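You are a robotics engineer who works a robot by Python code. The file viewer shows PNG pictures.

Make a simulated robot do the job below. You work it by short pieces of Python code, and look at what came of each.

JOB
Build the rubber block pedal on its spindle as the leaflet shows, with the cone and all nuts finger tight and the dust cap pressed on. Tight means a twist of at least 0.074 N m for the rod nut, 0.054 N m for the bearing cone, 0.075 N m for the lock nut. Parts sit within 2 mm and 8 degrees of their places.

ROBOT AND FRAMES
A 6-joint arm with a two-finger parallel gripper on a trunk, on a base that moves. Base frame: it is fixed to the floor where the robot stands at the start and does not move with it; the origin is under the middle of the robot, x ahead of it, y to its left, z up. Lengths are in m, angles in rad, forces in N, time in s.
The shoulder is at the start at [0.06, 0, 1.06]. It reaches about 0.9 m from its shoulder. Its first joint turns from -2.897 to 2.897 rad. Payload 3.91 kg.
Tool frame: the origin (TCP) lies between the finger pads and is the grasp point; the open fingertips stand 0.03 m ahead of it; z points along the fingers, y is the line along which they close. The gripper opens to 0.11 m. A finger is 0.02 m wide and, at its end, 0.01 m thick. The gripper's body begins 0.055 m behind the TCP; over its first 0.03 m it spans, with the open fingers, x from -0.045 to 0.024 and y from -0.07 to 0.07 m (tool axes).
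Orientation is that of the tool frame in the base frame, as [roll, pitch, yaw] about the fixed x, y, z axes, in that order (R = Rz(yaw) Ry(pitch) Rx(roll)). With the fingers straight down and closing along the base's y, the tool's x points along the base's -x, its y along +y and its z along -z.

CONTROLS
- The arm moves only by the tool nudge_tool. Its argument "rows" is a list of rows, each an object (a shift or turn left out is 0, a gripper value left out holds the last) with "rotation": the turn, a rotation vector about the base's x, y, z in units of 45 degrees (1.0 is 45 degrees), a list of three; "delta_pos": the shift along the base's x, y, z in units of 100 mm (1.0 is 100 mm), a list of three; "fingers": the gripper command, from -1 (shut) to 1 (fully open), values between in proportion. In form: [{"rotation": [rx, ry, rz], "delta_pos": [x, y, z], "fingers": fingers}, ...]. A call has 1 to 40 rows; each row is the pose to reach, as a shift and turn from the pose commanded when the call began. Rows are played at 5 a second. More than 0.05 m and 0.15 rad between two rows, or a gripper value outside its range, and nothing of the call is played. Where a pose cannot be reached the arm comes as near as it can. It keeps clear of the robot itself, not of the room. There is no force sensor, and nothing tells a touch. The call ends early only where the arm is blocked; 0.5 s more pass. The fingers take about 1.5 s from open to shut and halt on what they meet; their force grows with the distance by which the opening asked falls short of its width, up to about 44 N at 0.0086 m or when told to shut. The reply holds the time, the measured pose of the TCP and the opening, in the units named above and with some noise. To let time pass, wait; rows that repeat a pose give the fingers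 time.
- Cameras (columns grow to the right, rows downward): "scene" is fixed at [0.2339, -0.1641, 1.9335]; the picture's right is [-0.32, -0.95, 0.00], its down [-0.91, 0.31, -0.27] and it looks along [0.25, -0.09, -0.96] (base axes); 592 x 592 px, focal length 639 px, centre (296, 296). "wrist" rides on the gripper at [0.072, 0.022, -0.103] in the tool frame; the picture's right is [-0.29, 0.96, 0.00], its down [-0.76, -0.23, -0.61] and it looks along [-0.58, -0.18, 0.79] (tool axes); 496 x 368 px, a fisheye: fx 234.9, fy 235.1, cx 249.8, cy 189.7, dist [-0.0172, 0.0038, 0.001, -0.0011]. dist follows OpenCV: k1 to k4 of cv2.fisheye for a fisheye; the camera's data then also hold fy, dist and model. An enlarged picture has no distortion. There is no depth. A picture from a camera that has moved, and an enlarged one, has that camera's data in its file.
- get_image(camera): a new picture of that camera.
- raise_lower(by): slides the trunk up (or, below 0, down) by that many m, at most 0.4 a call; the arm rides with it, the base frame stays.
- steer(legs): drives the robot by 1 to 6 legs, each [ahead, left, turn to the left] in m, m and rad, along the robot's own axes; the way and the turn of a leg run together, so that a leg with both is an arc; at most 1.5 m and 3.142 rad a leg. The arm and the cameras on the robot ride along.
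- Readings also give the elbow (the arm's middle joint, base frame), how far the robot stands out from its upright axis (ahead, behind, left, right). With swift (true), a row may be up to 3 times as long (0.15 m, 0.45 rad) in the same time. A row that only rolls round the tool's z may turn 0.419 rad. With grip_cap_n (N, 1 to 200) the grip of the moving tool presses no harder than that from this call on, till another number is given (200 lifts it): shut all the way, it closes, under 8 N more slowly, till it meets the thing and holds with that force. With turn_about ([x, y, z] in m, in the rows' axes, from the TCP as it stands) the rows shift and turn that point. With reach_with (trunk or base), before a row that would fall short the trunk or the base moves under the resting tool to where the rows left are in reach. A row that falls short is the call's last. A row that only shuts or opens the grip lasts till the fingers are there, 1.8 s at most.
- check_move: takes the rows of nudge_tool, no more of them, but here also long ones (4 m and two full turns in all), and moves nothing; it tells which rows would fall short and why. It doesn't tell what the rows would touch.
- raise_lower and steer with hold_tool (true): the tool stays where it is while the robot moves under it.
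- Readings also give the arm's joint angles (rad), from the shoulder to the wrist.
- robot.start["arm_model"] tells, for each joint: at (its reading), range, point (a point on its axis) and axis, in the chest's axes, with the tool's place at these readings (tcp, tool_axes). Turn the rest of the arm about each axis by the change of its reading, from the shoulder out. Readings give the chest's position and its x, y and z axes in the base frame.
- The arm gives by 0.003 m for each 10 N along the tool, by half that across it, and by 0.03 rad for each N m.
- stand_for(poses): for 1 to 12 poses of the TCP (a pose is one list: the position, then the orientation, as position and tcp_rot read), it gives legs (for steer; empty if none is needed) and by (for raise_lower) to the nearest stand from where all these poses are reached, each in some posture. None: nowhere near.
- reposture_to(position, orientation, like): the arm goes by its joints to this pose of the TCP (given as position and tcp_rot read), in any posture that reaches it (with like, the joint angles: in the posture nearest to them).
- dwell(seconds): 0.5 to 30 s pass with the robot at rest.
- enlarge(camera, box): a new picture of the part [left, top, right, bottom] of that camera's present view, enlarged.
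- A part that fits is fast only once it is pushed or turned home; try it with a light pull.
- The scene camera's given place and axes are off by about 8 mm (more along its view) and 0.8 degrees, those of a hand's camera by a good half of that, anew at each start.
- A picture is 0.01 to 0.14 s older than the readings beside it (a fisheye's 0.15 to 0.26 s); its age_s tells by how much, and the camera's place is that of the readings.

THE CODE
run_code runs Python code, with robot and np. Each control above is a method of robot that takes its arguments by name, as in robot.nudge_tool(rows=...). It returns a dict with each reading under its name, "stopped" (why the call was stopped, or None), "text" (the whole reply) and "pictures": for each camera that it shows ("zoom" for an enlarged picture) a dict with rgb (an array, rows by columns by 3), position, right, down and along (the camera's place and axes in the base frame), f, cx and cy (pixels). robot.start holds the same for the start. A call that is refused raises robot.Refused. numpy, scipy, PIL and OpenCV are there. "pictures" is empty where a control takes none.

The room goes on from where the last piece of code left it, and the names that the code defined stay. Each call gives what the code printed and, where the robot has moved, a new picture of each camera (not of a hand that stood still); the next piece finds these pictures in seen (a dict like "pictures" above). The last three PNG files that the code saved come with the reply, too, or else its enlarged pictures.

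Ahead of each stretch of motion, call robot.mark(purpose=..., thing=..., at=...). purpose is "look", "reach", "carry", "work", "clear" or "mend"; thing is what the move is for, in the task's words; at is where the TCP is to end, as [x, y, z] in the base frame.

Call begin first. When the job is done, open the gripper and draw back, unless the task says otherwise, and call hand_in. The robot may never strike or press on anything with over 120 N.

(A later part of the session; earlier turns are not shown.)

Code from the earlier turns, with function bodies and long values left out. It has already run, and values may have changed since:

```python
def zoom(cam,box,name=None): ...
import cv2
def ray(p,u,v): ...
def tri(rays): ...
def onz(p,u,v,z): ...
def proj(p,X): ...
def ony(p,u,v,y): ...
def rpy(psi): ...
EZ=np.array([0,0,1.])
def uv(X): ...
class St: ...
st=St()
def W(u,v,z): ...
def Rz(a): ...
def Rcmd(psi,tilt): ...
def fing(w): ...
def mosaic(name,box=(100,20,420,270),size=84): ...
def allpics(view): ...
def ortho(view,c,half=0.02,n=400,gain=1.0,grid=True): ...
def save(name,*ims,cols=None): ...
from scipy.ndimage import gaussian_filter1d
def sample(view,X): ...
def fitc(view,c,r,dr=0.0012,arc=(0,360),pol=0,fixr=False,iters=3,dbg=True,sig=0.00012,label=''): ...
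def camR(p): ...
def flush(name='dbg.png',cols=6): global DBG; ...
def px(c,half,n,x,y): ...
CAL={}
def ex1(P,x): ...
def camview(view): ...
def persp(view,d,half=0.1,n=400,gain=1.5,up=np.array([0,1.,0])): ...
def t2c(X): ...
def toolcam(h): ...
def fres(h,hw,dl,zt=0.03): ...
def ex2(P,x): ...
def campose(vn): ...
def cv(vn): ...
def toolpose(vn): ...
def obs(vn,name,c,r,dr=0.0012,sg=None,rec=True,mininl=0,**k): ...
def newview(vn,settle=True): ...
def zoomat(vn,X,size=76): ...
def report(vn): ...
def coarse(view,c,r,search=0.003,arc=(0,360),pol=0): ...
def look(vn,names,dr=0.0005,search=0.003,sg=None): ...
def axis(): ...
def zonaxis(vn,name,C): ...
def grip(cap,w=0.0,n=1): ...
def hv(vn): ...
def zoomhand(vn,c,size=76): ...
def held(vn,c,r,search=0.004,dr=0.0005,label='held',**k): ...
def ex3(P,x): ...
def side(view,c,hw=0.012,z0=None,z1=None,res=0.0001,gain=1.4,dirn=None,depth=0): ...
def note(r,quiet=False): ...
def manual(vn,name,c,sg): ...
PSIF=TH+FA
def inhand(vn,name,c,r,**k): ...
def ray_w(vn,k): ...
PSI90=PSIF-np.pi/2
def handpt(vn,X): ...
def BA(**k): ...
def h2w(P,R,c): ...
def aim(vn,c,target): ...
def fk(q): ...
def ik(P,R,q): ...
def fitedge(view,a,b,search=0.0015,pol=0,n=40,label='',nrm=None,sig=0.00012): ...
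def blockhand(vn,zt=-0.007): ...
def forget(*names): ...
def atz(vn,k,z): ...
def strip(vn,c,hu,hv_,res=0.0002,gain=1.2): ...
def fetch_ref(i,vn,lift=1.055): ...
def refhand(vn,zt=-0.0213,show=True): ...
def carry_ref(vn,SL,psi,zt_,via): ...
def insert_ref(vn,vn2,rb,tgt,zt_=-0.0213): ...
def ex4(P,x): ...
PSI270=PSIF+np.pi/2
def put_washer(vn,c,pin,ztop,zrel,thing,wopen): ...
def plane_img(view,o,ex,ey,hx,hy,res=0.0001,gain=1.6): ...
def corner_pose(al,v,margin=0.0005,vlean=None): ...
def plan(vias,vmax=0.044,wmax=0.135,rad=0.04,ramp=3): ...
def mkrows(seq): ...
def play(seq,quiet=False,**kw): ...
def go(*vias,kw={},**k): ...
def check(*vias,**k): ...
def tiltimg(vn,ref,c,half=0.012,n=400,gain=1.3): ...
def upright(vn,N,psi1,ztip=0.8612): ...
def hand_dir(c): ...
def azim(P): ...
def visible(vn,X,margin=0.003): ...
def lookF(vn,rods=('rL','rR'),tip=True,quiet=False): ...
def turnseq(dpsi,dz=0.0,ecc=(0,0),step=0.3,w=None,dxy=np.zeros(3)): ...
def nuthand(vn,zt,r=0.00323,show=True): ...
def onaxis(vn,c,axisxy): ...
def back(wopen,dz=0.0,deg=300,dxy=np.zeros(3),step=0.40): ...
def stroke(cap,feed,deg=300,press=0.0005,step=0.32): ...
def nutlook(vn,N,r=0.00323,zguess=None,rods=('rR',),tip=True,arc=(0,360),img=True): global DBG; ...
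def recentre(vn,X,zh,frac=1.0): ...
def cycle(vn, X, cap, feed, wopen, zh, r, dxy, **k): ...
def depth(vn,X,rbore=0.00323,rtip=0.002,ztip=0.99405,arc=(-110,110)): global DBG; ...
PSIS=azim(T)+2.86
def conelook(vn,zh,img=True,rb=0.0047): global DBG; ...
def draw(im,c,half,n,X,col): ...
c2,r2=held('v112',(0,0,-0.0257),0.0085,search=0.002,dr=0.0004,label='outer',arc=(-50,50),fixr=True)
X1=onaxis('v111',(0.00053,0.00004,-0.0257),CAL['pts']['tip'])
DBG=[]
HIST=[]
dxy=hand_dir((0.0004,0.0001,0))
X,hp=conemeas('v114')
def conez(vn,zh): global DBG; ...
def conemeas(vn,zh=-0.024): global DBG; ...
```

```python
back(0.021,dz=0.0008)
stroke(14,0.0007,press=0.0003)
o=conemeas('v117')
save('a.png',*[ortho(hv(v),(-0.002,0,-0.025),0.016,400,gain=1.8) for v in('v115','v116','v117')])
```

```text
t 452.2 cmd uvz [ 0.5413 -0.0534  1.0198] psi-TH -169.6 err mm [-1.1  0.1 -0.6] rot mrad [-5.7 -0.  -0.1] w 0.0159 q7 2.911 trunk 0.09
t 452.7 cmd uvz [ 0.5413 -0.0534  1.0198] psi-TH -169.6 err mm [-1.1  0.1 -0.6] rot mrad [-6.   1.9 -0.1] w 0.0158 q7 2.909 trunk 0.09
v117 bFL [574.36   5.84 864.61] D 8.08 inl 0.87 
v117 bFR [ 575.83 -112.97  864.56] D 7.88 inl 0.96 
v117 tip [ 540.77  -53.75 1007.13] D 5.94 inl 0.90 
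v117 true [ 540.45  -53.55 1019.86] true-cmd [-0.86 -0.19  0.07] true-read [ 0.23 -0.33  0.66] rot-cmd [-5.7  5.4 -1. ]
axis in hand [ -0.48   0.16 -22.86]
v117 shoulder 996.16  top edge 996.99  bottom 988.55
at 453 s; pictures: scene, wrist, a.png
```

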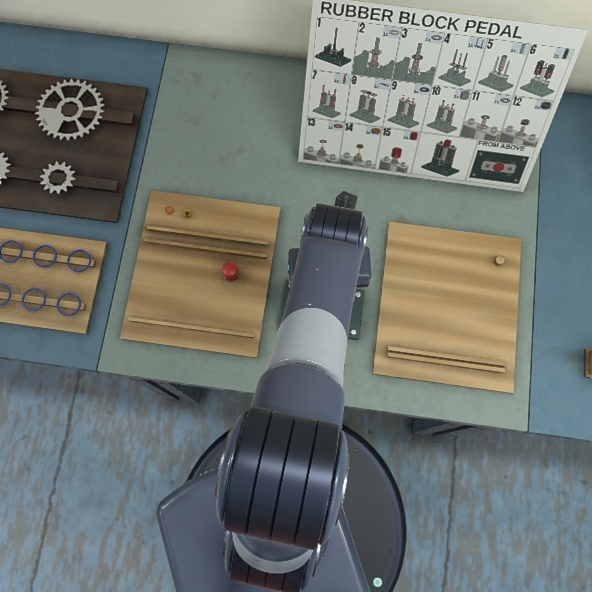

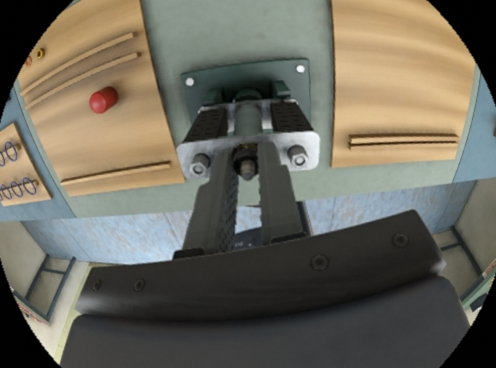

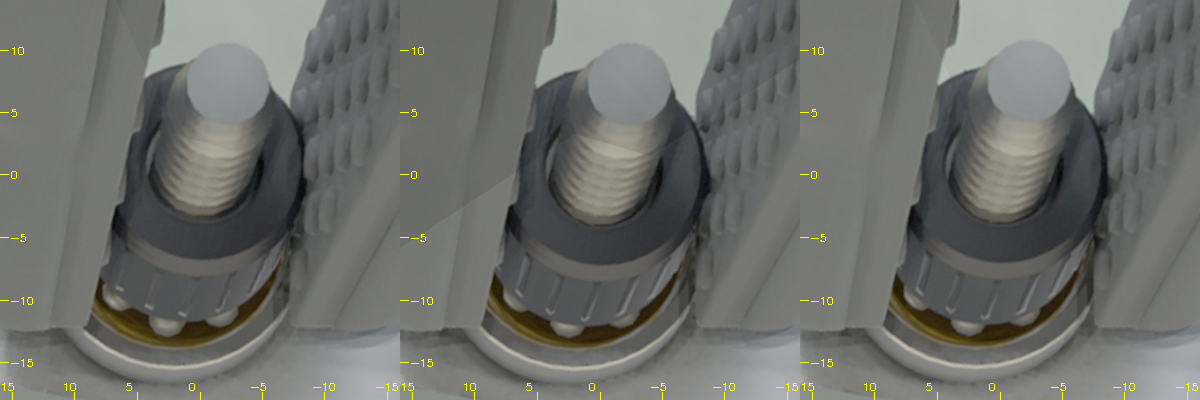

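```python
robot.mark(purpose='clear',thing='bearing cone',at=[float(x) for x in np.r_[st.P[:2],1.066]])
play([(st.P.copy(),st.psi,0.022)],quiet=True)
C=CAL['pts']['copper'].copy();print(np.round(uv(C)*1000,2))
robot.mark(purpose='reach',thing='copper washer',at=[float(x) for x in np.r_[C[:2],0.887]])
vias=[(np.r_[st.P[:2],1.066],None,0.022),(W(0.62,0.11,1.045),st.psi+0.7,0.026),(np.r_[C[:2],0.96],PSI90,None),(np.r_[C[:2],0.902],PSI90,None)]
print(check(*vias,rad=[0.02,0.06,0.04]))
go(*vias,rad=[0.02,0.06,0.04])
newview('v118');DBG=[]
look('v118',['copper'],dr=0.0004,search=0.004)
for k in ['lock']:
    if visible('v118',CAL['pts'][k]): look('v118',[k],dr=0.0004,search=0.003)
BA();report('v118');print('copper',np.round(uv(CAL['pts']['copper'])*1000,2),'in hand',np.round(handpt('v118',CAL['pts']['copper'])*1000,2))
save('a.png',ortho(cv('v118'),uv(CAL['pts']['copper']),0.014,400,gain=1.2),*[cv2.resize(d,(400,400)) for d in DBG]);DBG=[]
```

```text
[682.49 247.42 859.2 ]
every row is in reach
t 456.8 cmd uvz [0.6825 0.2474 0.902 ] psi-TH -89.3 err mm [ 0.8  1.4 -0.6] rot mrad [ 2.  -0.6 -1.8] w 0.0261 q7 2.063 trunk 0.09
t 457.3 cmd uvz [0.6825 0.2474 0.902 ] psi-TH -89.3 err mm [ 1.1  1.5 -0.6] rot mrad [ 2.  -0.6 -1.8] w 0.0261 q7 2.065 trunk 0.09
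v118 copper [681.18 248.83 859.2 ] D 15.38 inl 0.90 
v118 lock [678.73 214.08 863.86] D 9.13 inl 0.49 SKIP
v118 true [682.01 247.27 900.47] true-cmd [-0.48 -0.15 -1.53] true-read [-1.54 -1.66 -0.93] rot-cmd [-2.1 -0.7 -2.6]
copper [682.4  247.49 859.17] in hand [ -0.3    0.37 -41.31]
at 457 s; pictures: scene, wrist, a.png
```

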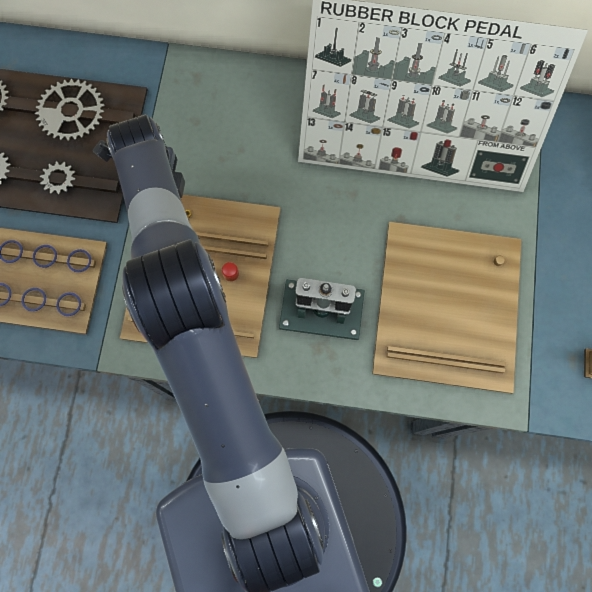

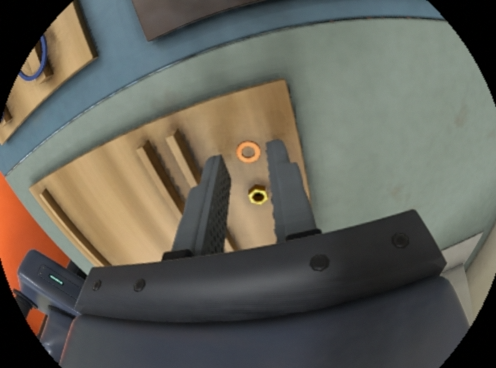

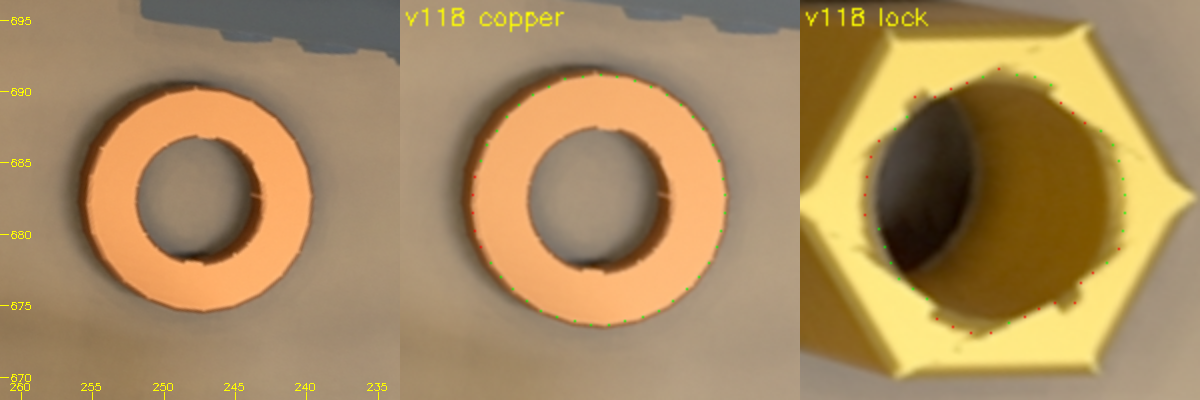

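```python
C=CAL['pts']['copper'].copy()
t=aim('v118',(0.0,0,-0.0285),C);print(np.round(uv(t)*1000,2))
t[2]=0.8876
go((t+0.005*EZ,None,0.023),(t,None,0.023),vmax=0.006,rad=0.002,ramp=2)
grip(7)
newview('v119')
zoomhand('v119',(0,0,-0.0283),size=76)
DBG=[]
c1,r1=held('v119',(0,0,-0.0283),0.0044,search=0.002,dr=0.0004,label='bore')
c2,r2=held('v119',(0,0,-0.0283),0.0078,search=0.002,dr=0.0004,label='outer',arc=(-50,50),fixr=True)
save('a.png',ortho(hv('v119'),(0,0,-0.0283),0.014,400,gain=1.2),*[cv2.resize(d,(400,400)) for d in DBG]);DBG=[]
```

```text
[682.86 247.7  889.19]
t 459.5 cmd uvz [0.6829 0.2477 0.8876] psi-TH -89.3 err mm [ 0.2 -0.   1.6] rot mrad [-4.   1.5  0.2] w 0.0245 q7 2.065 trunk 0.09
t 460.7 cmd uvz [0.6829 0.2477 0.8876] psi-TH -89.3 err mm [ 0.  -0.3  1.5] rot mrad [ 1.  -0.4 -0.8] w 0.0145 q7 2.063 trunk 0.09
t 461.2 cmd uvz [0.6829 0.2477 0.8876] psi-TH -89.3 err mm [ 0.  -0.3  1.5] rot mrad [ 1.  -0.4 -0.8] w 0.0145 q7 2.063 trunk 0.09
bore [  0.49   0.03 -28.3 ] D 9.03 inl 0.87
outer [  0.52   0.26 -28.3 ] D 15.60 inl 0.79
at 461 s; pictures: scene, wrist, a.png
```

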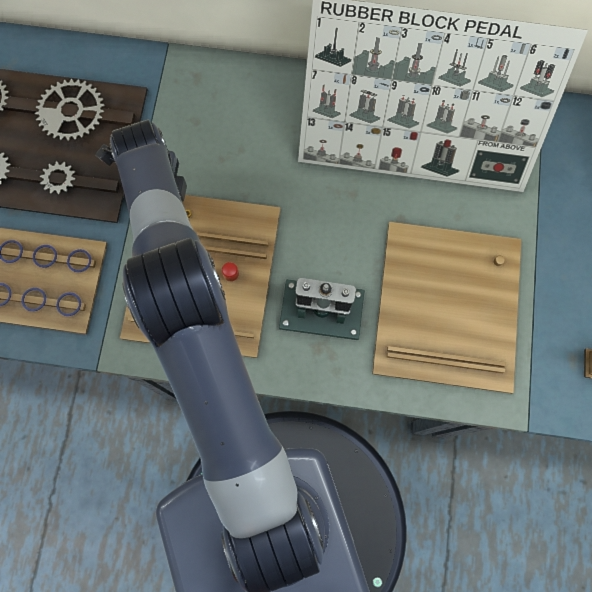

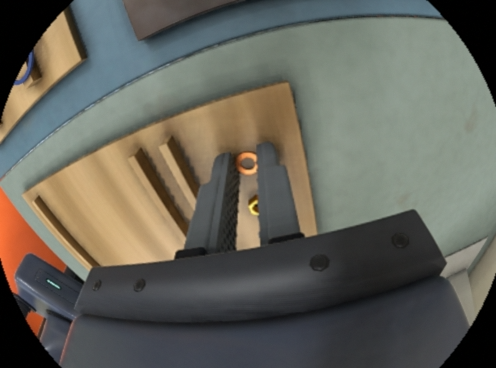

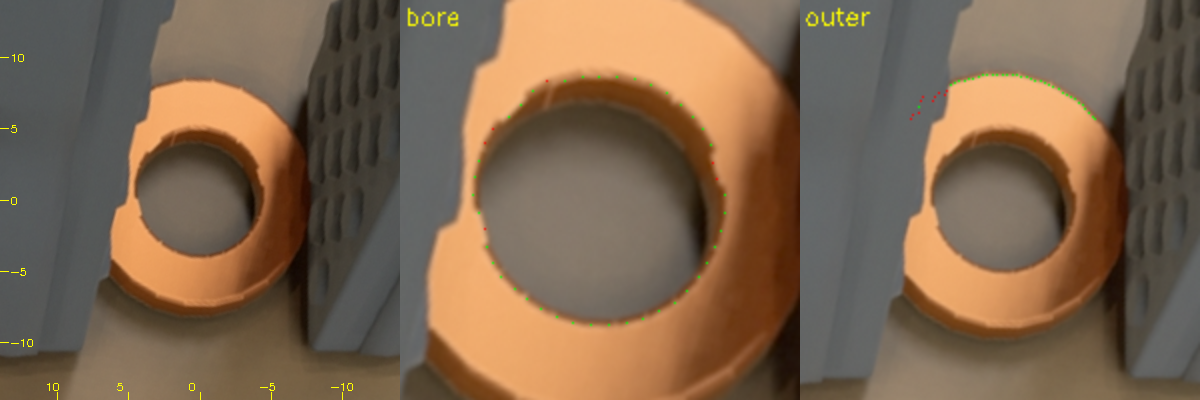

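```python
T=CAL['pts']['tip'].copy()
vias=[(np.r_[st.P[:2],0.96],st.psi+0.1,None),(W(0.61,0.09,1.066),st.psi+0.95,None),(np.r_[T[:2],1.068],PSIF,None),(np.r_[T[:2],1.054],PSIF,None)]
print(check(*vias,rad=[0.04,0.06,0.012]))
robot.mark(purpose='carry',thing='copper washer',at=[float(x) for x in np.r_[T[:2],1.028]])
go(*vias,rad=[0.04,0.06,0.012])
newview('v120');DBG=[]
lookF('v120',rods=(),tip=True)
zoomhand('v120',(0,0,-0.030),size=76)
c1,r1=held('v120',(0.0005,0,-0.0283),0.0045,search=0.003,dr=0.0004,label='bore')
c2,r2=held('v120',(0.0005,0,-0.0283),0.0078,search=0.003,dr=0.0004,label='outer',arc=(-50,50),fixr=True)
print('tip in hand',np.round(handpt('v120',T)*1000,2))
save('a.png',ortho(hv('v120'),(0,0,-0.0283),0.02,500,gain=1.2),ortho(cv('v120'),uv(T),0.02,500,gain=1.2));flush('b.png')
```

```text
every row is in reach
t 465.4 cmd uvz [ 0.5408 -0.0538  1.054 ] psi-TH 0.7 err mm [-0.3 -1.1  0.2] rot mrad [-1.6 -3.   0.4] w 0.0145 q7 -0.07 trunk 0.09
t 465.9 cmd uvz [ 0.5408 -0.0538  1.054 ] psi-TH 0.7 err mm [-0.2 -0.   1. ] rot mrad [-1.6 -3.   0.4] w 0.0145 q7 -0.068 trunk 0.09
v120 bNL [504.16   4.29 864.6 ] D 8.09 inl 0.73 
v120 bNR [ 505.64 -114.19  864.55] D 7.86 inl 0.94 
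v120 tip [ 539.55  -53.86 1007.11] D 6.84 inl 0.51 SKIP
v120 true [ 540.52  -54.77 1053.91] true-cmd [-0.3  -1.02 -0.09] true-read [-0.11 -0.97 -1.09] rot-cmd [-2.9 -5.5 -1.6]
bore [  0.55  -0.   -28.3 ] D 8.70 inl 0.76
outer [  0.74   0.21 -28.3 ] D 15.60 inl 0.84
tip in hand [  0.05   1.15 -46.78]
at 466 s; pictures: scene, wrist, a.png, b.png
```

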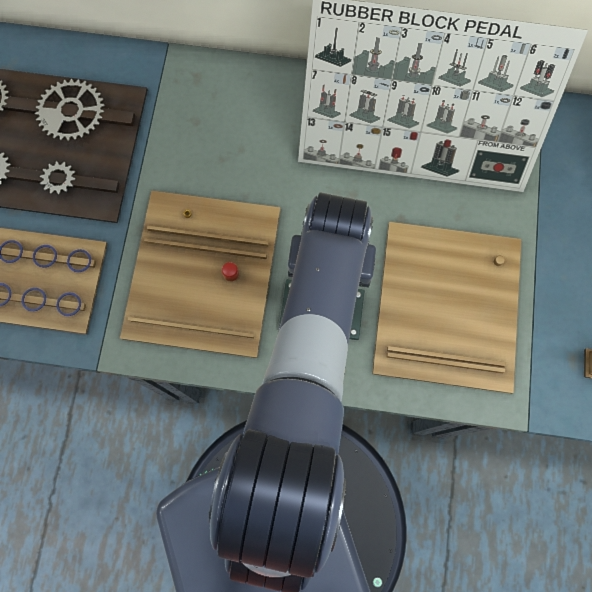

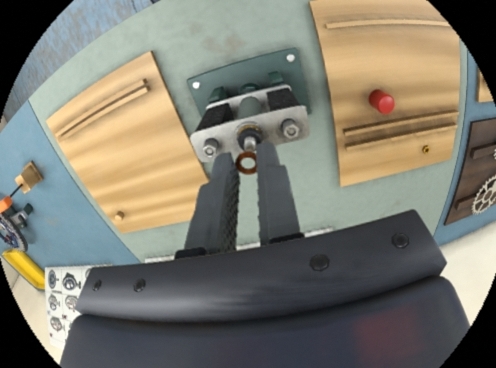

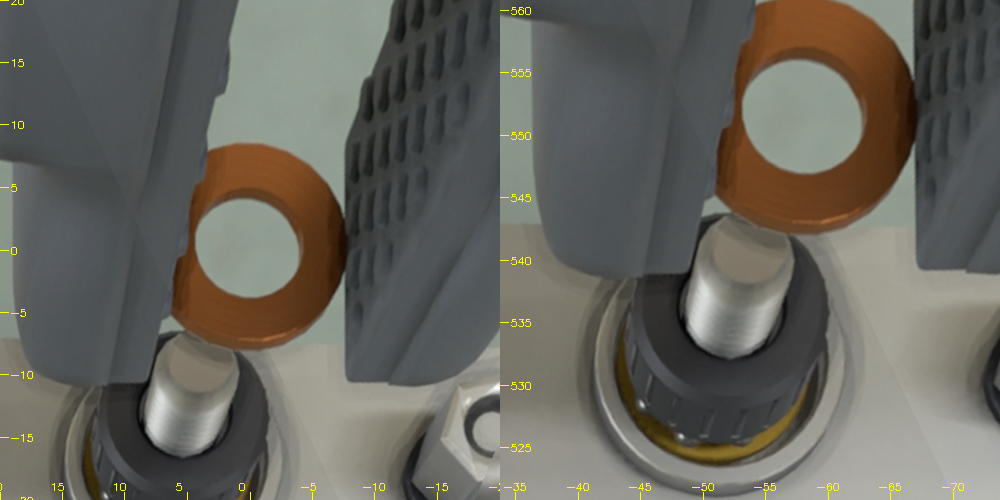

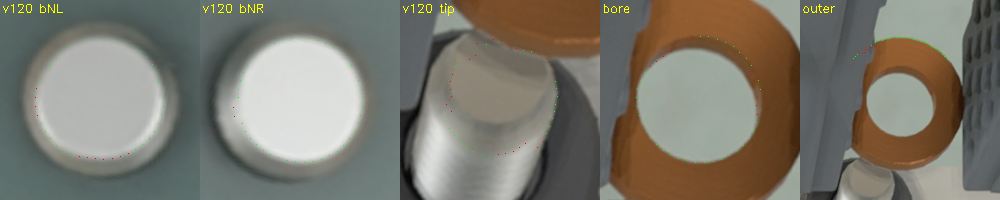

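```python
DBG=[]
T=CAL['pts']['tip'].copy()
c,r,inl=fitc(cv('v120'),uv(T),0.00297,0.0003,arc=(70,290),fixr=True,label='tip');print(np.round(c*1000,2),inl)
c_,r,inl=fitc(cv('v120'),np.r_[uv(T)[:2],0.9970],0.0077,0.0005,arc=(110,290),fixr=True,label='cone top');print(np.round(c_*1000,2),inl)
c_,r,inl=fitc(cv('v120'),np.r_[uv(T)[:2],0.9962],0.0085,0.0005,arc=(110,290),fixr=True,label='cone sh');print(np.round(c_*1000,2),inl)
save('a.png',ortho(cv('v120'),uv(T),0.006,400,gain=0.7),*[cv2.resize(d,(400,400)) for d in DBG],cols=4);DBG=[]
print(np.round(uv(T)*1000,2))
```

```text
[ 541.14  -53.74 1007.11] 0.7888888888888889
[541.08 -53.73 997.  ] 0.7444444444444445
[541.03 -53.71 996.2 ] 0.7111111111111111
[ 540.8   -53.76 1007.11]
at 466 s; pictures: a.png
```

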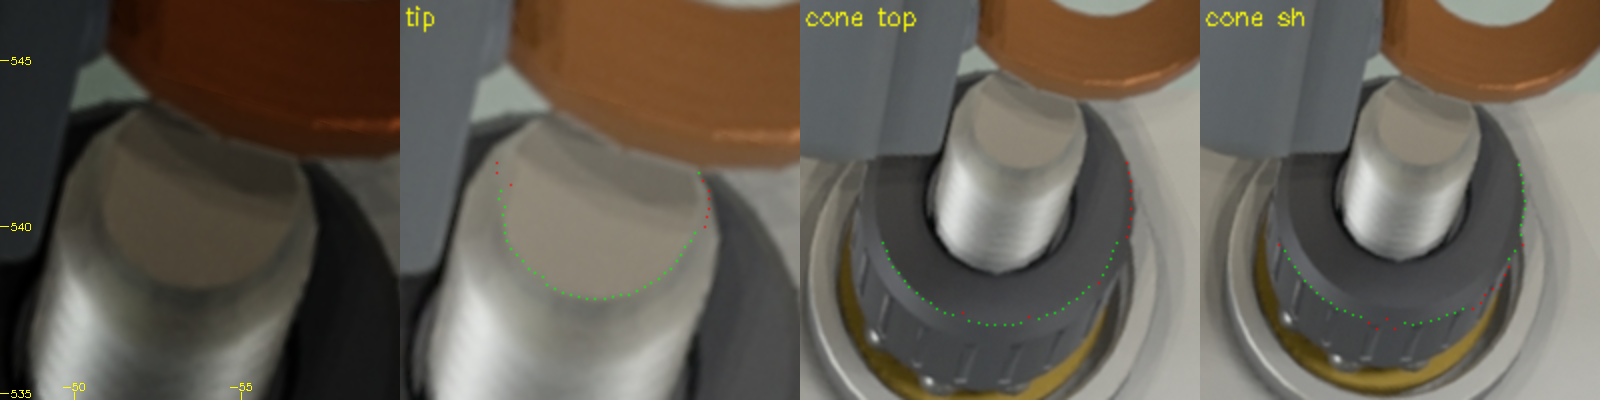

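```python
manual('v120','tip',c,0.0004);BA();report('v120')
T=CAL['pts']['tip'].copy();print('tip in hand',np.round(handpt('v120',T)*1000,2))
put_washer('v120',(0.00065,0.00005,-0.030),T,1.0071,0.9982,'',0)
newview('v121');DBG=[];lookF('v121',rods=(),tip=True)
zoomhand('v121',(0,0,-0.028),size=76)
c2,r2=held('v121',(0.0005,0,-0.0283),0.0078,search=0.003,dr=0.0004,label='outer',arc=(120,250),fixr=True)
print('tip in hand',np.round(handpt('v121',T)*1000,2))
save('a.png',ortho(hv('v121'),(0,0,-0.0283),0.016,500,gain=1.2));DBG=[]
```

```text
v120 true [ 540.17  -54.81 1053.8 ] true-cmd [-0.65 -1.06 -0.2 ] true-read [-0.46 -1.01 -1.2 ] rot-cmd [-2.7 -7.3 -1.6]
tip in hand [  0.3    1.18 -46.68]
t 468.1 cmd uvz [ 0.5406 -0.0527  1.0284] psi-TH 0.7 err mm [ 0.8 -1.4  0.1] rot mrad [-3.6 -2.   0.4] w 0.0145 q7 -0.063 trunk 0.09
t 468.6 cmd uvz [ 0.5406 -0.0527  1.0284] psi-TH 0.7 err mm [ 0.8 -1.4  0. ] rot mrad [-3.6 -2.   0.4] w 0.0145 q7 -0.063 trunk 0.09
v121 bNL [505.31   5.14 864.59] D 8.05 inl 0.80 
v121 bNR [ 506.92 -112.95  864.54] D 7.85 inl 0.94 
v121 tip [ 541.25  -53.78 1007.11] D 5.95 inl 0.94 
v121 true [ 540.86  -53.39 1028.15] true-cmd [ 0.28 -0.71 -0.24] true-read [-0.49  0.72 -0.25] rot-cmd [-2.6 -5.6 -1.4]
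outer [  0.16   0.02 -28.3 ] D 15.60 inl 0.83
tip in hand [ -0.18  -0.32 -21.04]
at 469 s; pictures: scene, wrist, a.png
```

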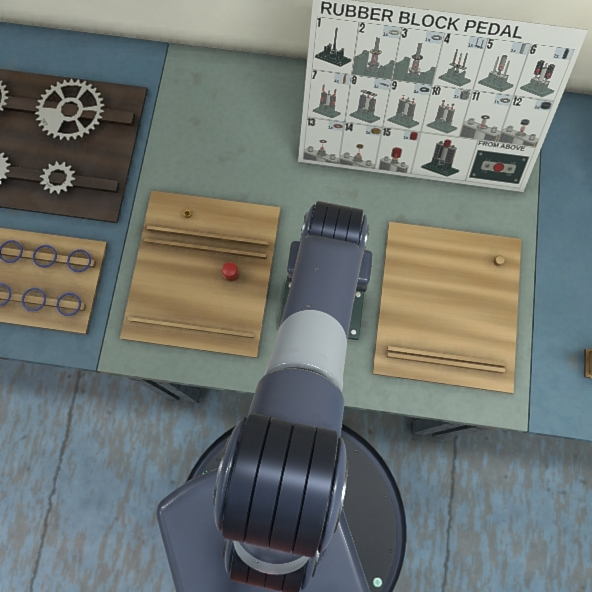

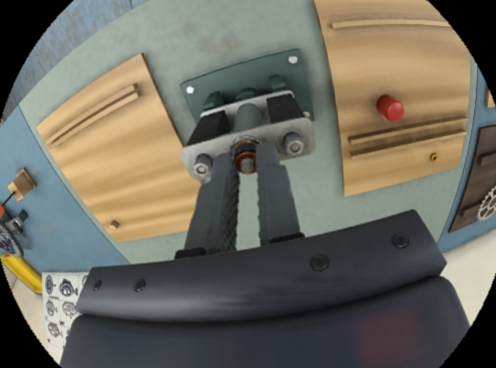

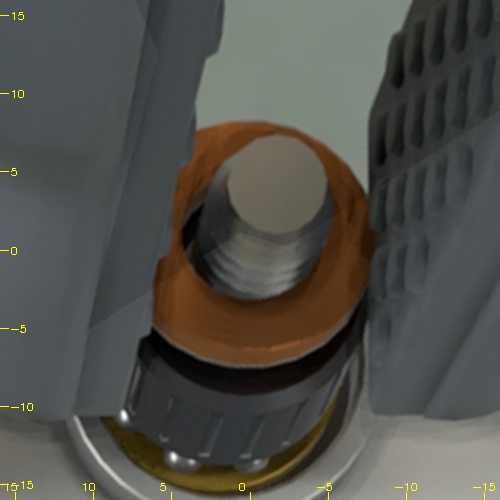

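```python
robot.mark(purpose='clear',thing='copper washer',at=[float(x) for x in st.P])
play([(st.P.copy(),st.psi,0.024)]*2)
newview('v122');DBG=[];lookF('v122',rods=(),tip=True)
zoomhand('v122',(0,0,-0.030),size=76);DBG=[]
T=CAL['pts']['tip'].copy()
for z in (0.9985,):
    c_,r,inl=fitc(cv('v122'),np.r_[uv(T)[:2],z],0.0078,0.0008,arc=(90,300),fixr=True,label='washer');print(np.round(c_*1000,2),inl)
save('a.png',ortho(cv('v122'),np.r_[uv(T)[:2],0.9985],0.016,500,gain=1.3),cv2.resize(DBG[-1],(500,500)));DBG=[]
print('lock',np.round(uv(CAL['pts']['lock'])*1000,2))
```

```text
t 469.4 cmd uvz [ 0.5406 -0.0527  1.0284] psi-TH 0.7 err mm [ 1.  -1.1 -0.4] rot mrad [-3.6 -2.   0.4] w 0.0246 q7 -0.063 trunk 0.09
t 469.9 cmd uvz [ 0.5406 -0.0527  1.0284] psi-TH 0.7 err mm [ 1.  -1.2 -0.3] rot mrad [-3.6 -2.   0.4] w 0.0246 q7 -0.063 trunk 0.09
v122 bNL [505.46   5.23 864.58] D 8.05 inl 0.76 
v122 bNR [ 507.   -112.98  864.53] D 7.84 inl 0.96 
v122 tip [ 541.1   -53.81 1007.12] D 5.94 inl 0.89 
v122 true [ 541.2   -53.12 1027.74] true-cmd [ 0.61 -0.45 -0.65] true-read [-0.37  0.76 -0.36] rot-cmd [-3.1 -4.5 -0.9]
[540.96 -53.84 998.5 ] 0.5666666666666667
lock [680.03 212.91 863.79]
at 470 s; pictures: scene, wrist, a.png
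```

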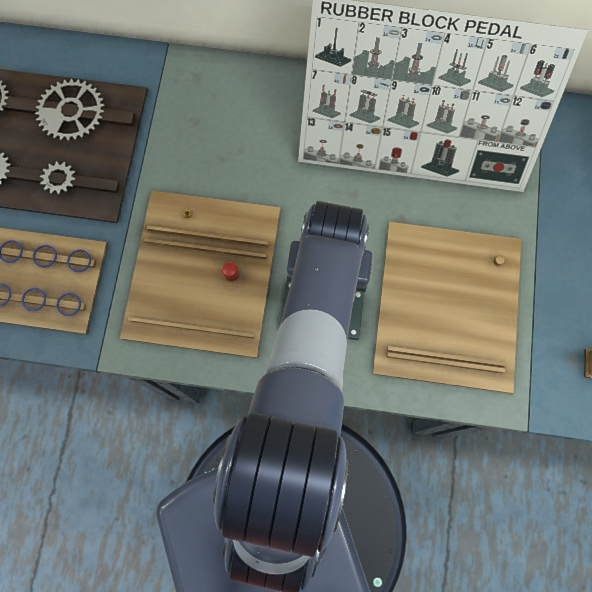

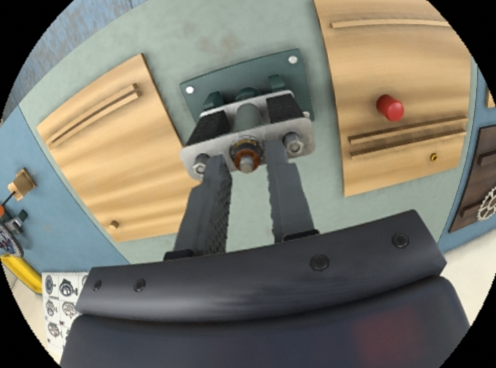

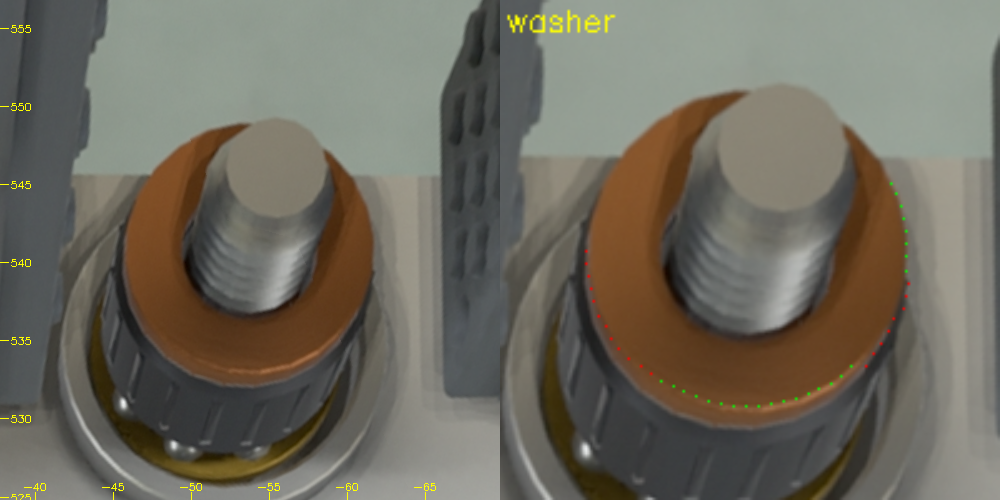

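```python
C=CAL['pts']['lock'].copy()
robot.mark(purpose='reach',thing='lock nut',at=[float(x) for x in np.r_[C[:2],0.8893]])
vias=[(np.r_[st.P[:2],1.066],None,None),(W(0.61,0.09,1.045),st.psi+0.8,None),(np.r_[C[:2],0.96],PSI270,None),(np.r_[C[:2],0.905],PSI270,None)]
print(check(*vias,rad=[0.02,0.06,0.04]))
go(*vias,rad=[0.02,0.06,0.04])
newview('v123');DBG=[]
zoomat('v123',C,size=60)
save('a.png',ortho(cv('v123'),uv(C),0.012,600,gain=1.1),ortho(cv('v118'),uv(C),0.012,600,gain=1.1));DBG=[]
print(np.round(uv(C)*1000,2))
```

```text
every row is in reach
t 473.9 cmd uvz [0.68   0.2129 0.905 ] psi-TH 90.7 err mm [ 2.   4.1 -2. ] rot mrad [-0.   1.6  1.8] w 0.0246 q7 -1.129 trunk 0.09
t 474.4 cmd uvz [0.68   0.2129 0.905 ] psi-TH 90.7 err mm [ 1.8  3.5 -1.8] rot mrad [-0.   0.6  1.8] w 0.0246 q7 -1.131 trunk 0.09
[680.03 212.91 863.79]
at 474 s; pictures: scene, wrist, a.png
```

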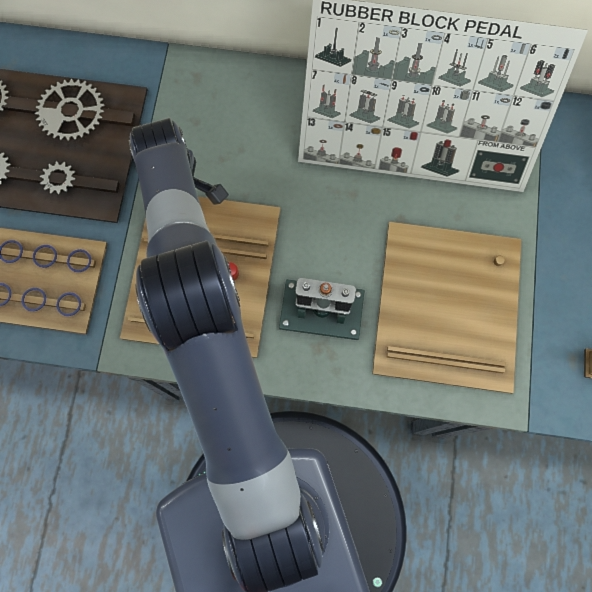

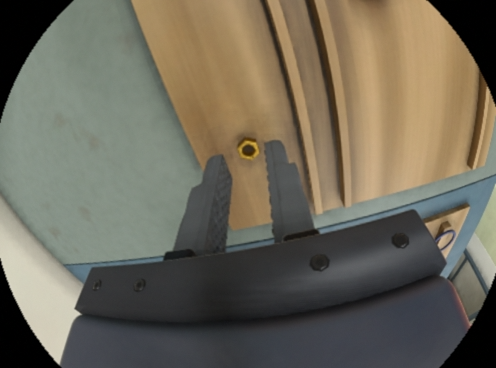

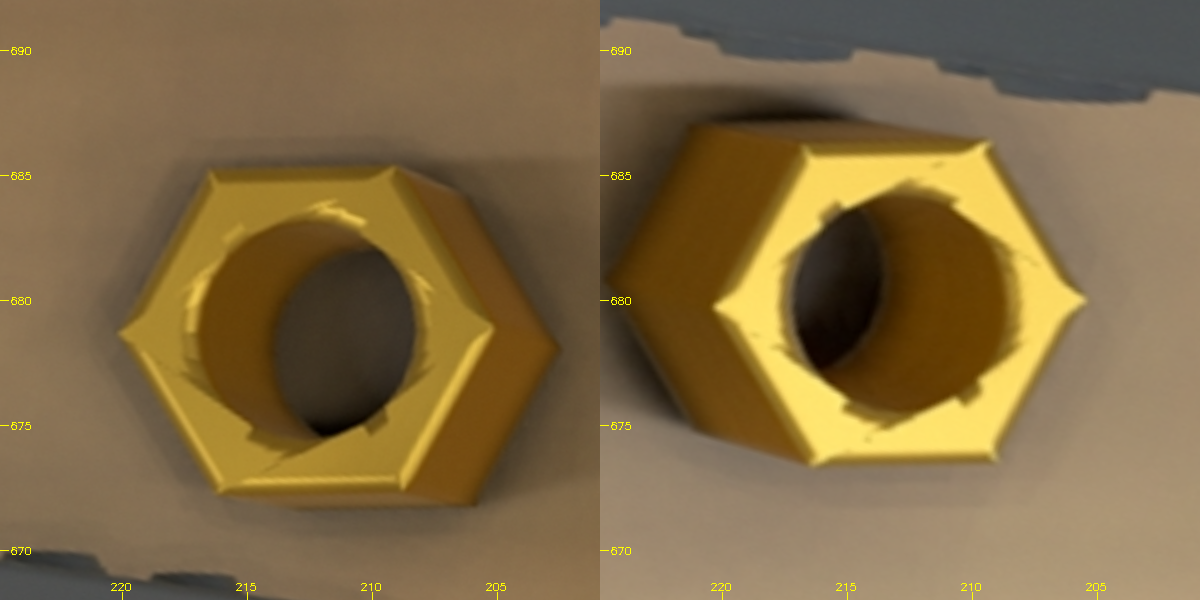

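```python
C=CAL['pts']['lock'].copy();c=uv(C)
manual('v123','lock',px(c,0.012,600,307,330.5),0.0004)
manual('v118','lock',px(c,0.012,600,300.5,303),0.0004)
BA();report('v123');C=CAL['pts']['lock'].copy();print('lock',np.round(uv(C)*1000,2),'in hand',np.round(handpt('v123',C)*1000,2))
t=aim('v123',(-0.00025,0,-0.0255),C);print(np.round(uv(t)*1000,2))
go((t+0.006*EZ,None,0.020),(t,None,0.020),vmax=0.006,rad=0.002,ramp=2)
grip(8)
newview('v124')
zoomhand('v124',(0,0,-0.0255),size=66)
save('a.png',ortho(hv('v124'),(0,0,-0.0255),0.012,600,gain=1.1))
```

```text
v123 true [680.84 214.74 904.42] true-cmd [ 0.81  1.83 -0.58] true-read [-1.02 -1.63  1.22] rot-cmd [2.5 2.6 0.9]
lock [679.91 212.9  863.85] in hand [ -1.93   0.85 -40.57]
[679.16 211.26 889.93]
t 475.8 cmd uvz [0.6792 0.2113 0.8899] psi-TH 90.7 err mm [ 1.2  0.5 -0.1] rot mrad [-2.   1.6  1.8] w 0.0206 q7 -1.136 trunk 0.09
t 476.8 cmd uvz [0.6792 0.2113 0.8899] psi-TH 90.7 err mm [0.8 0.6 0.1] rot mrad [-3.   3.6  1.8] w 0.0127 q7 -1.134 trunk 0.09
t 477.3 cmd uvz [0.6792 0.2113 0.8899] psi-TH 90.7 err mm [ 0.8  0.6 -0. ] rot mrad [-3.   3.6  1.8] w 0.0127 q7 -1.134 trunk 0.09
at 477 s; pictures: scene, wrist, a.png
```

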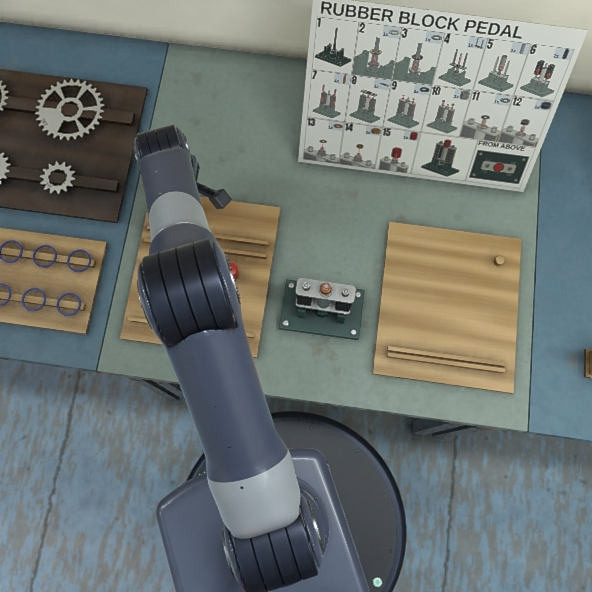

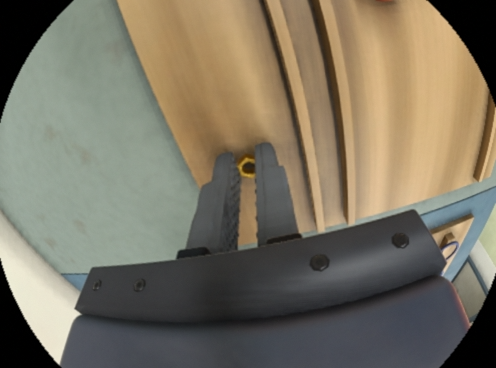

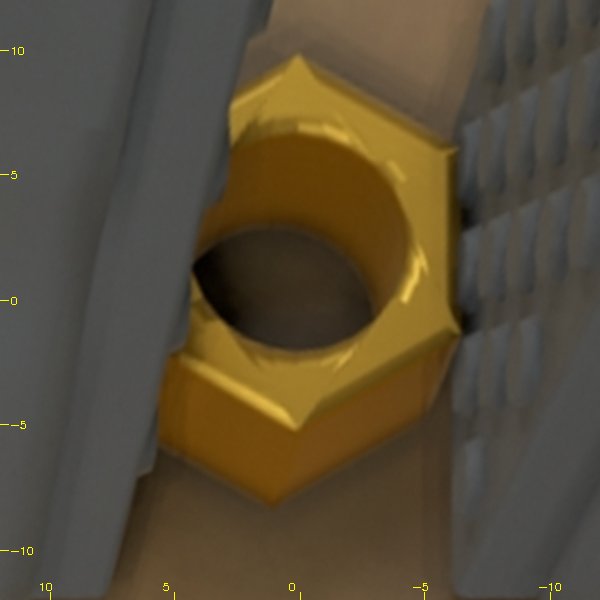

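```python
T=CAL['pts']['tip'].copy()
cn=np.array([0.0023,0.00006,-0.0255])
off=Rcmd(PSIS,st.tilt)@np.array([-cn[0],cn[1],0])
Pt=T-off
vias=[(np.r_[st.P[:2],0.96],st.psi+0.1,None),(W(0.605,0.08,1.066),st.psi+0.8,None),(np.r_[Pt[:2],1.068],PSIS,None),(np.r_[Pt[:2],1.050],PSIS,None)]
print(check(*vias,rad=[0.04,0.06,0.012]))
robot.mark(purpose='carry',thing='lock nut',at=[float(x) for x in np.r_[Pt[:2],1.034]])
go(*vias,rad=[0.04,0.06,0.012])
newview('v125');DBG=[]
lookF('v125',rods=(),tip=False)
zoomhand('v125',(0,0,-0.030),size=76)
print('tip in hand',np.round(handpt('v125',T)*1000,2))
DBG=[]
azc=np.degrees(np.arctan2(*(uv(campose('v125')[0])-uv(T))[[1,0]]))
c_,r,inl=fitc(cv('v125'),np.r_[uv(T)[:2],0.9962],0.0085,0.0006,arc=(azc-70,azc+70),fixr=True,label='cone sh');print(np.round(c_*1000,2),inl)
c_,r,inl=fitc(cv('v125'),np.r_[uv(T)[:2],0.9985],0.0078,0.0006,arc=(azc-70,azc+70),fixr=True,label='washer');print(np.round(c_*1000,2),inl)
save('a.png',ortho(hv('v125'),(0,0,-0.0255),0.012,600,gain=1.1),ortho(cv('v125'),uv(T),0.018,600,gain=1.2));flush('b.png')
```

```text
every row is in reach
t 481.0 cmd uvz [ 0.543  -0.0545  1.05  ] psi-TH 160.4 err mm [1.8 0.2 1.9] rot mrad [-5.3 -1.3  2.5] w 0.0127 q7 -2.861 trunk 0.09
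t 481.5 cmd uvz [ 0.543  -0.0545  1.05  ] psi-TH 160.4 err mm [1.6 0.2 2. ] rot mrad [-5.3 -1.3  2.5] w 0.0127 q7 -2.861 trunk 0.09
v125 bFL [575.14   5.34 864.6 ] D 7.95 inl 0.88 
v125 bFR [ 576.58 -112.48  864.55] D 7.79 inl 0.89 
v125 bNR [ 508.85 -113.24  864.54] D 7.98 inl 0.89 
v125 true [ 543.54  -55.68 1050.21] true-cmd [ 0.55 -1.21  0.21] true-read [-1.03 -1.4  -1.79] rot-cmd [-1.7  0.7  1.1]
tip in hand [  3.22  -0.98 -43.08]
[540.82 -53.94 996.2 ] 0.6111111111111112
[540.71 -53.8  998.5 ] 0.8444444444444444
at 482 s; pictures: scene, wrist, a.png, b.png
```

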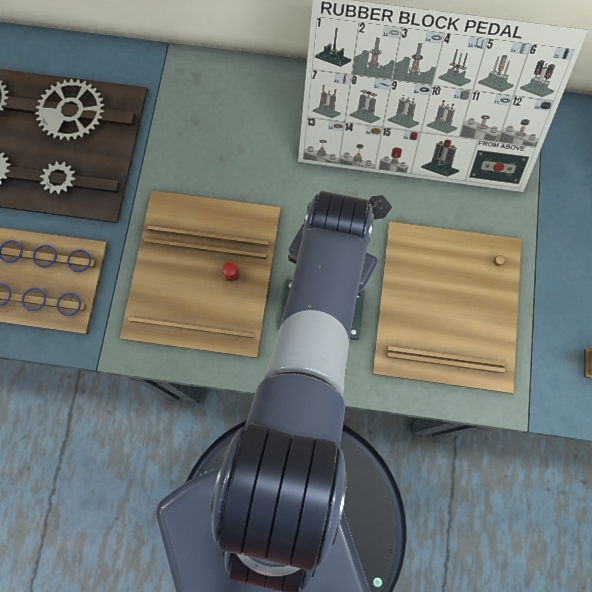

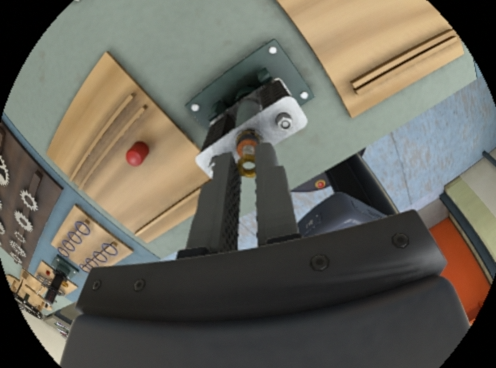

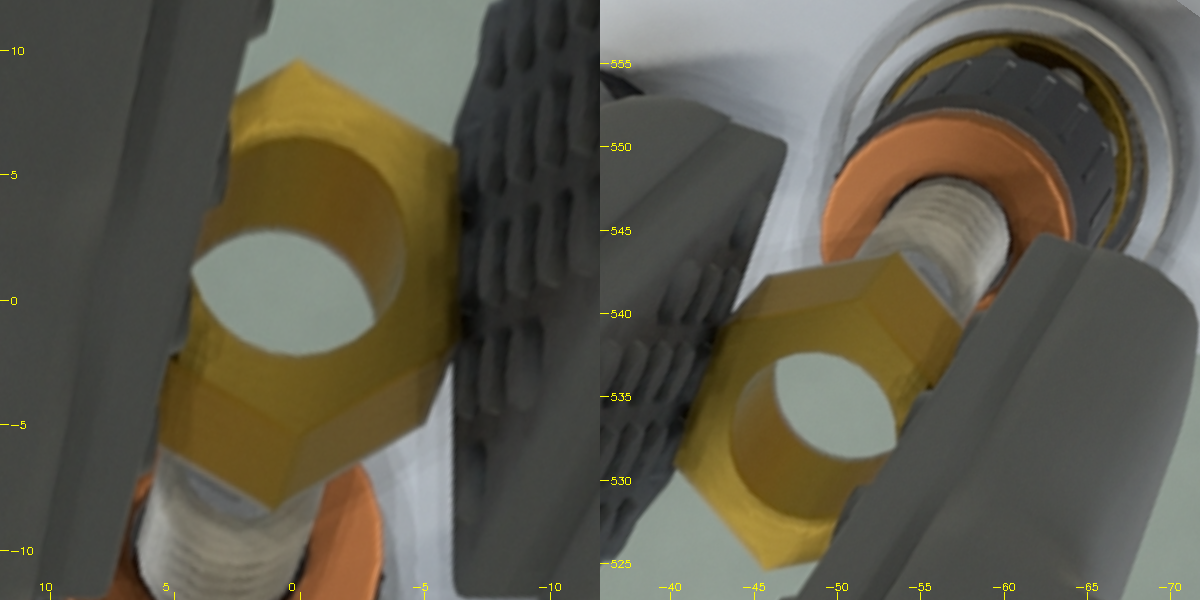

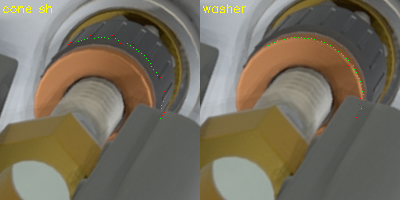

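```python
T=CAL['pts']['tip'].copy()
put_washer('v125',(0.0022,0.00008,-0.0319),T,1.0071,1.0016,'',0)
newview('v126');DBG=[]
lookF('v126',rods=(),tip=True)
zoomhand('v126',(0.001,0,-0.027),size=70)
print('tip in hand',np.round(handpt('v126',T)*1000,2))
save('a.png',ortho(hv('v126'),(0,0,-0.0255),0.012,600,gain=1.2));DBG=[]
```

```text
t 483.0 cmd uvz [ 0.5424 -0.0532  1.0333] psi-TH 160.4 err mm [ 1.9 -1.3  1.2] rot mrad [-5.3 -1.3  2.5] w 0.0128 q7 -2.855 trunk 0.09
t 483.5 cmd uvz [ 0.5424 -0.0532  1.0333] psi-TH 160.4 err mm [ 1.8 -1.2  1.2] rot mrad [-5.7 -2.2  2.5] w 0.0127 q7 -2.855 trunk 0.09
v126 bFL [574.72   5.71 864.59] D 7.89 inl 0.89 
v126 bFR [ 576.08 -111.61  864.54] D 7.77 inl 0.90 
v126 bNR [ 508.61 -112.4   864.52] D 7.96 inl 0.92 
v126 tip [ 540.87  -53.51 1007.09] D 5.92 inl 0.93 
v126 true [ 542.51  -54.02 1034.18] true-cmd [ 0.12 -0.86  0.89] true-read [-1.66  0.35 -0.32] rot-cmd [-4.5 -0.9  2.2]
tip in hand [  1.75   0.21 -27.07]
at 484 s; pictures: scene, wrist, a.png
```

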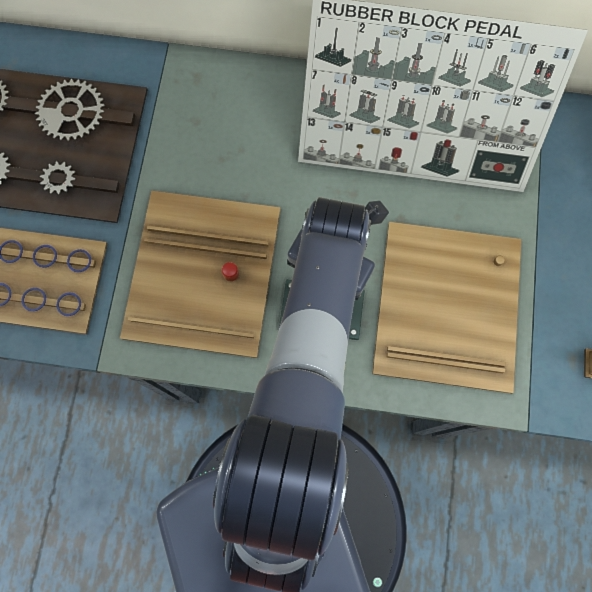

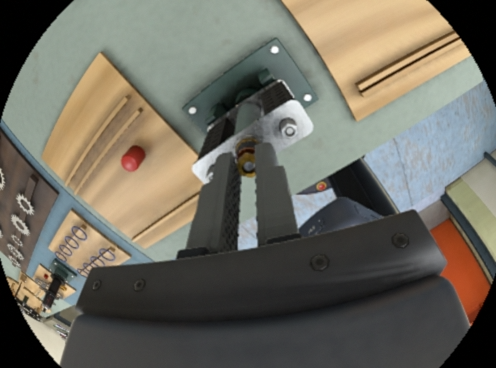

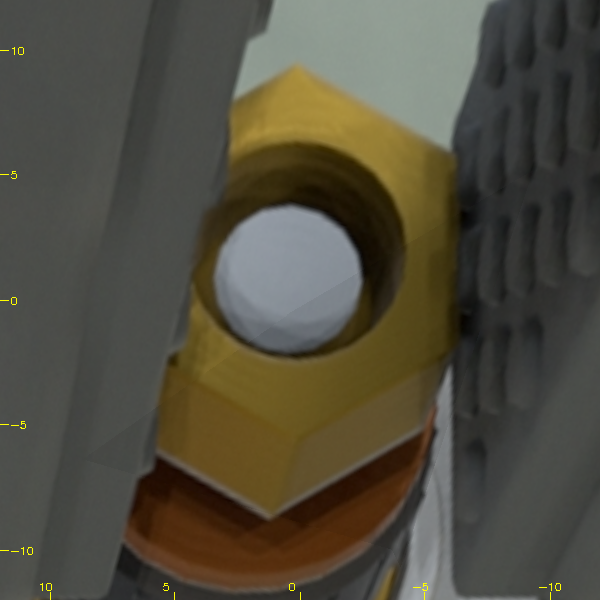

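```python
robot.mark(purpose='work',thing='lock nut',at=[float(x) for x in np.r_[CAL['pts']['tip'][:2],1.0305]])
r=play(turnseq(-np.radians(330),-0.0008,ecc=(0.0021,0.0001),step=0.3),grip_cap_n=10)
def lockmeas(vn,zh=-0.0255):
    global DBG
    newview(vn);DBG=[];lookF(vn,rods=(),tip=True)
    T=CAL['pts']['tip'];hp=handpt(vn,T)
    zoomhand(vn,(hp[0],0,zh-0.001),size=70);DBG=[]
    print('tip in hand',np.round(hp*1000,2))
    return ortho(hv(vn),(0,0,zh),0.012,600,gain=1.3)
im=lockmeas('v127')
save('a.png',ortho(hv('v126'),(0,0,-0.0255),0.012,600,gain=1.3),im)
```

```text
t 488.0 cmd uvz [ 0.5424 -0.0521  1.0325] psi-TH -169.6 err mm [0.9 0.1 2.7] rot mrad [-4.4 -6.9  1.9] w 0.0129 q7 2.909 trunk 0.09
t 488.5 cmd uvz [ 0.5424 -0.0521  1.0325] psi-TH -169.6 err mm [0.8 0.  2.7] rot mrad [-4.4 -6.9 -0.1] w 0.0129 q7 2.909 trunk 0.09
v127 bFL [573.87   6.66 864.58] D 8.03 inl 0.87 
v127 bFR [ 575.17 -111.44  864.53] D 7.84 inl 0.94 
v127 tip [ 540.88  -53.68 1007.1 ] D 5.94 inl 1.00 
v127 true [ 542.53  -53.13 1033.31] true-cmd [ 0.1  -1.07  0.82] true-read [-0.69 -1.09 -1.89] rot-cmd [-3.8 -2.8 -2.6]
tip in hand [  1.84   0.18 -26.2 ]
at 489 s; pictures: scene, wrist, a.png
```

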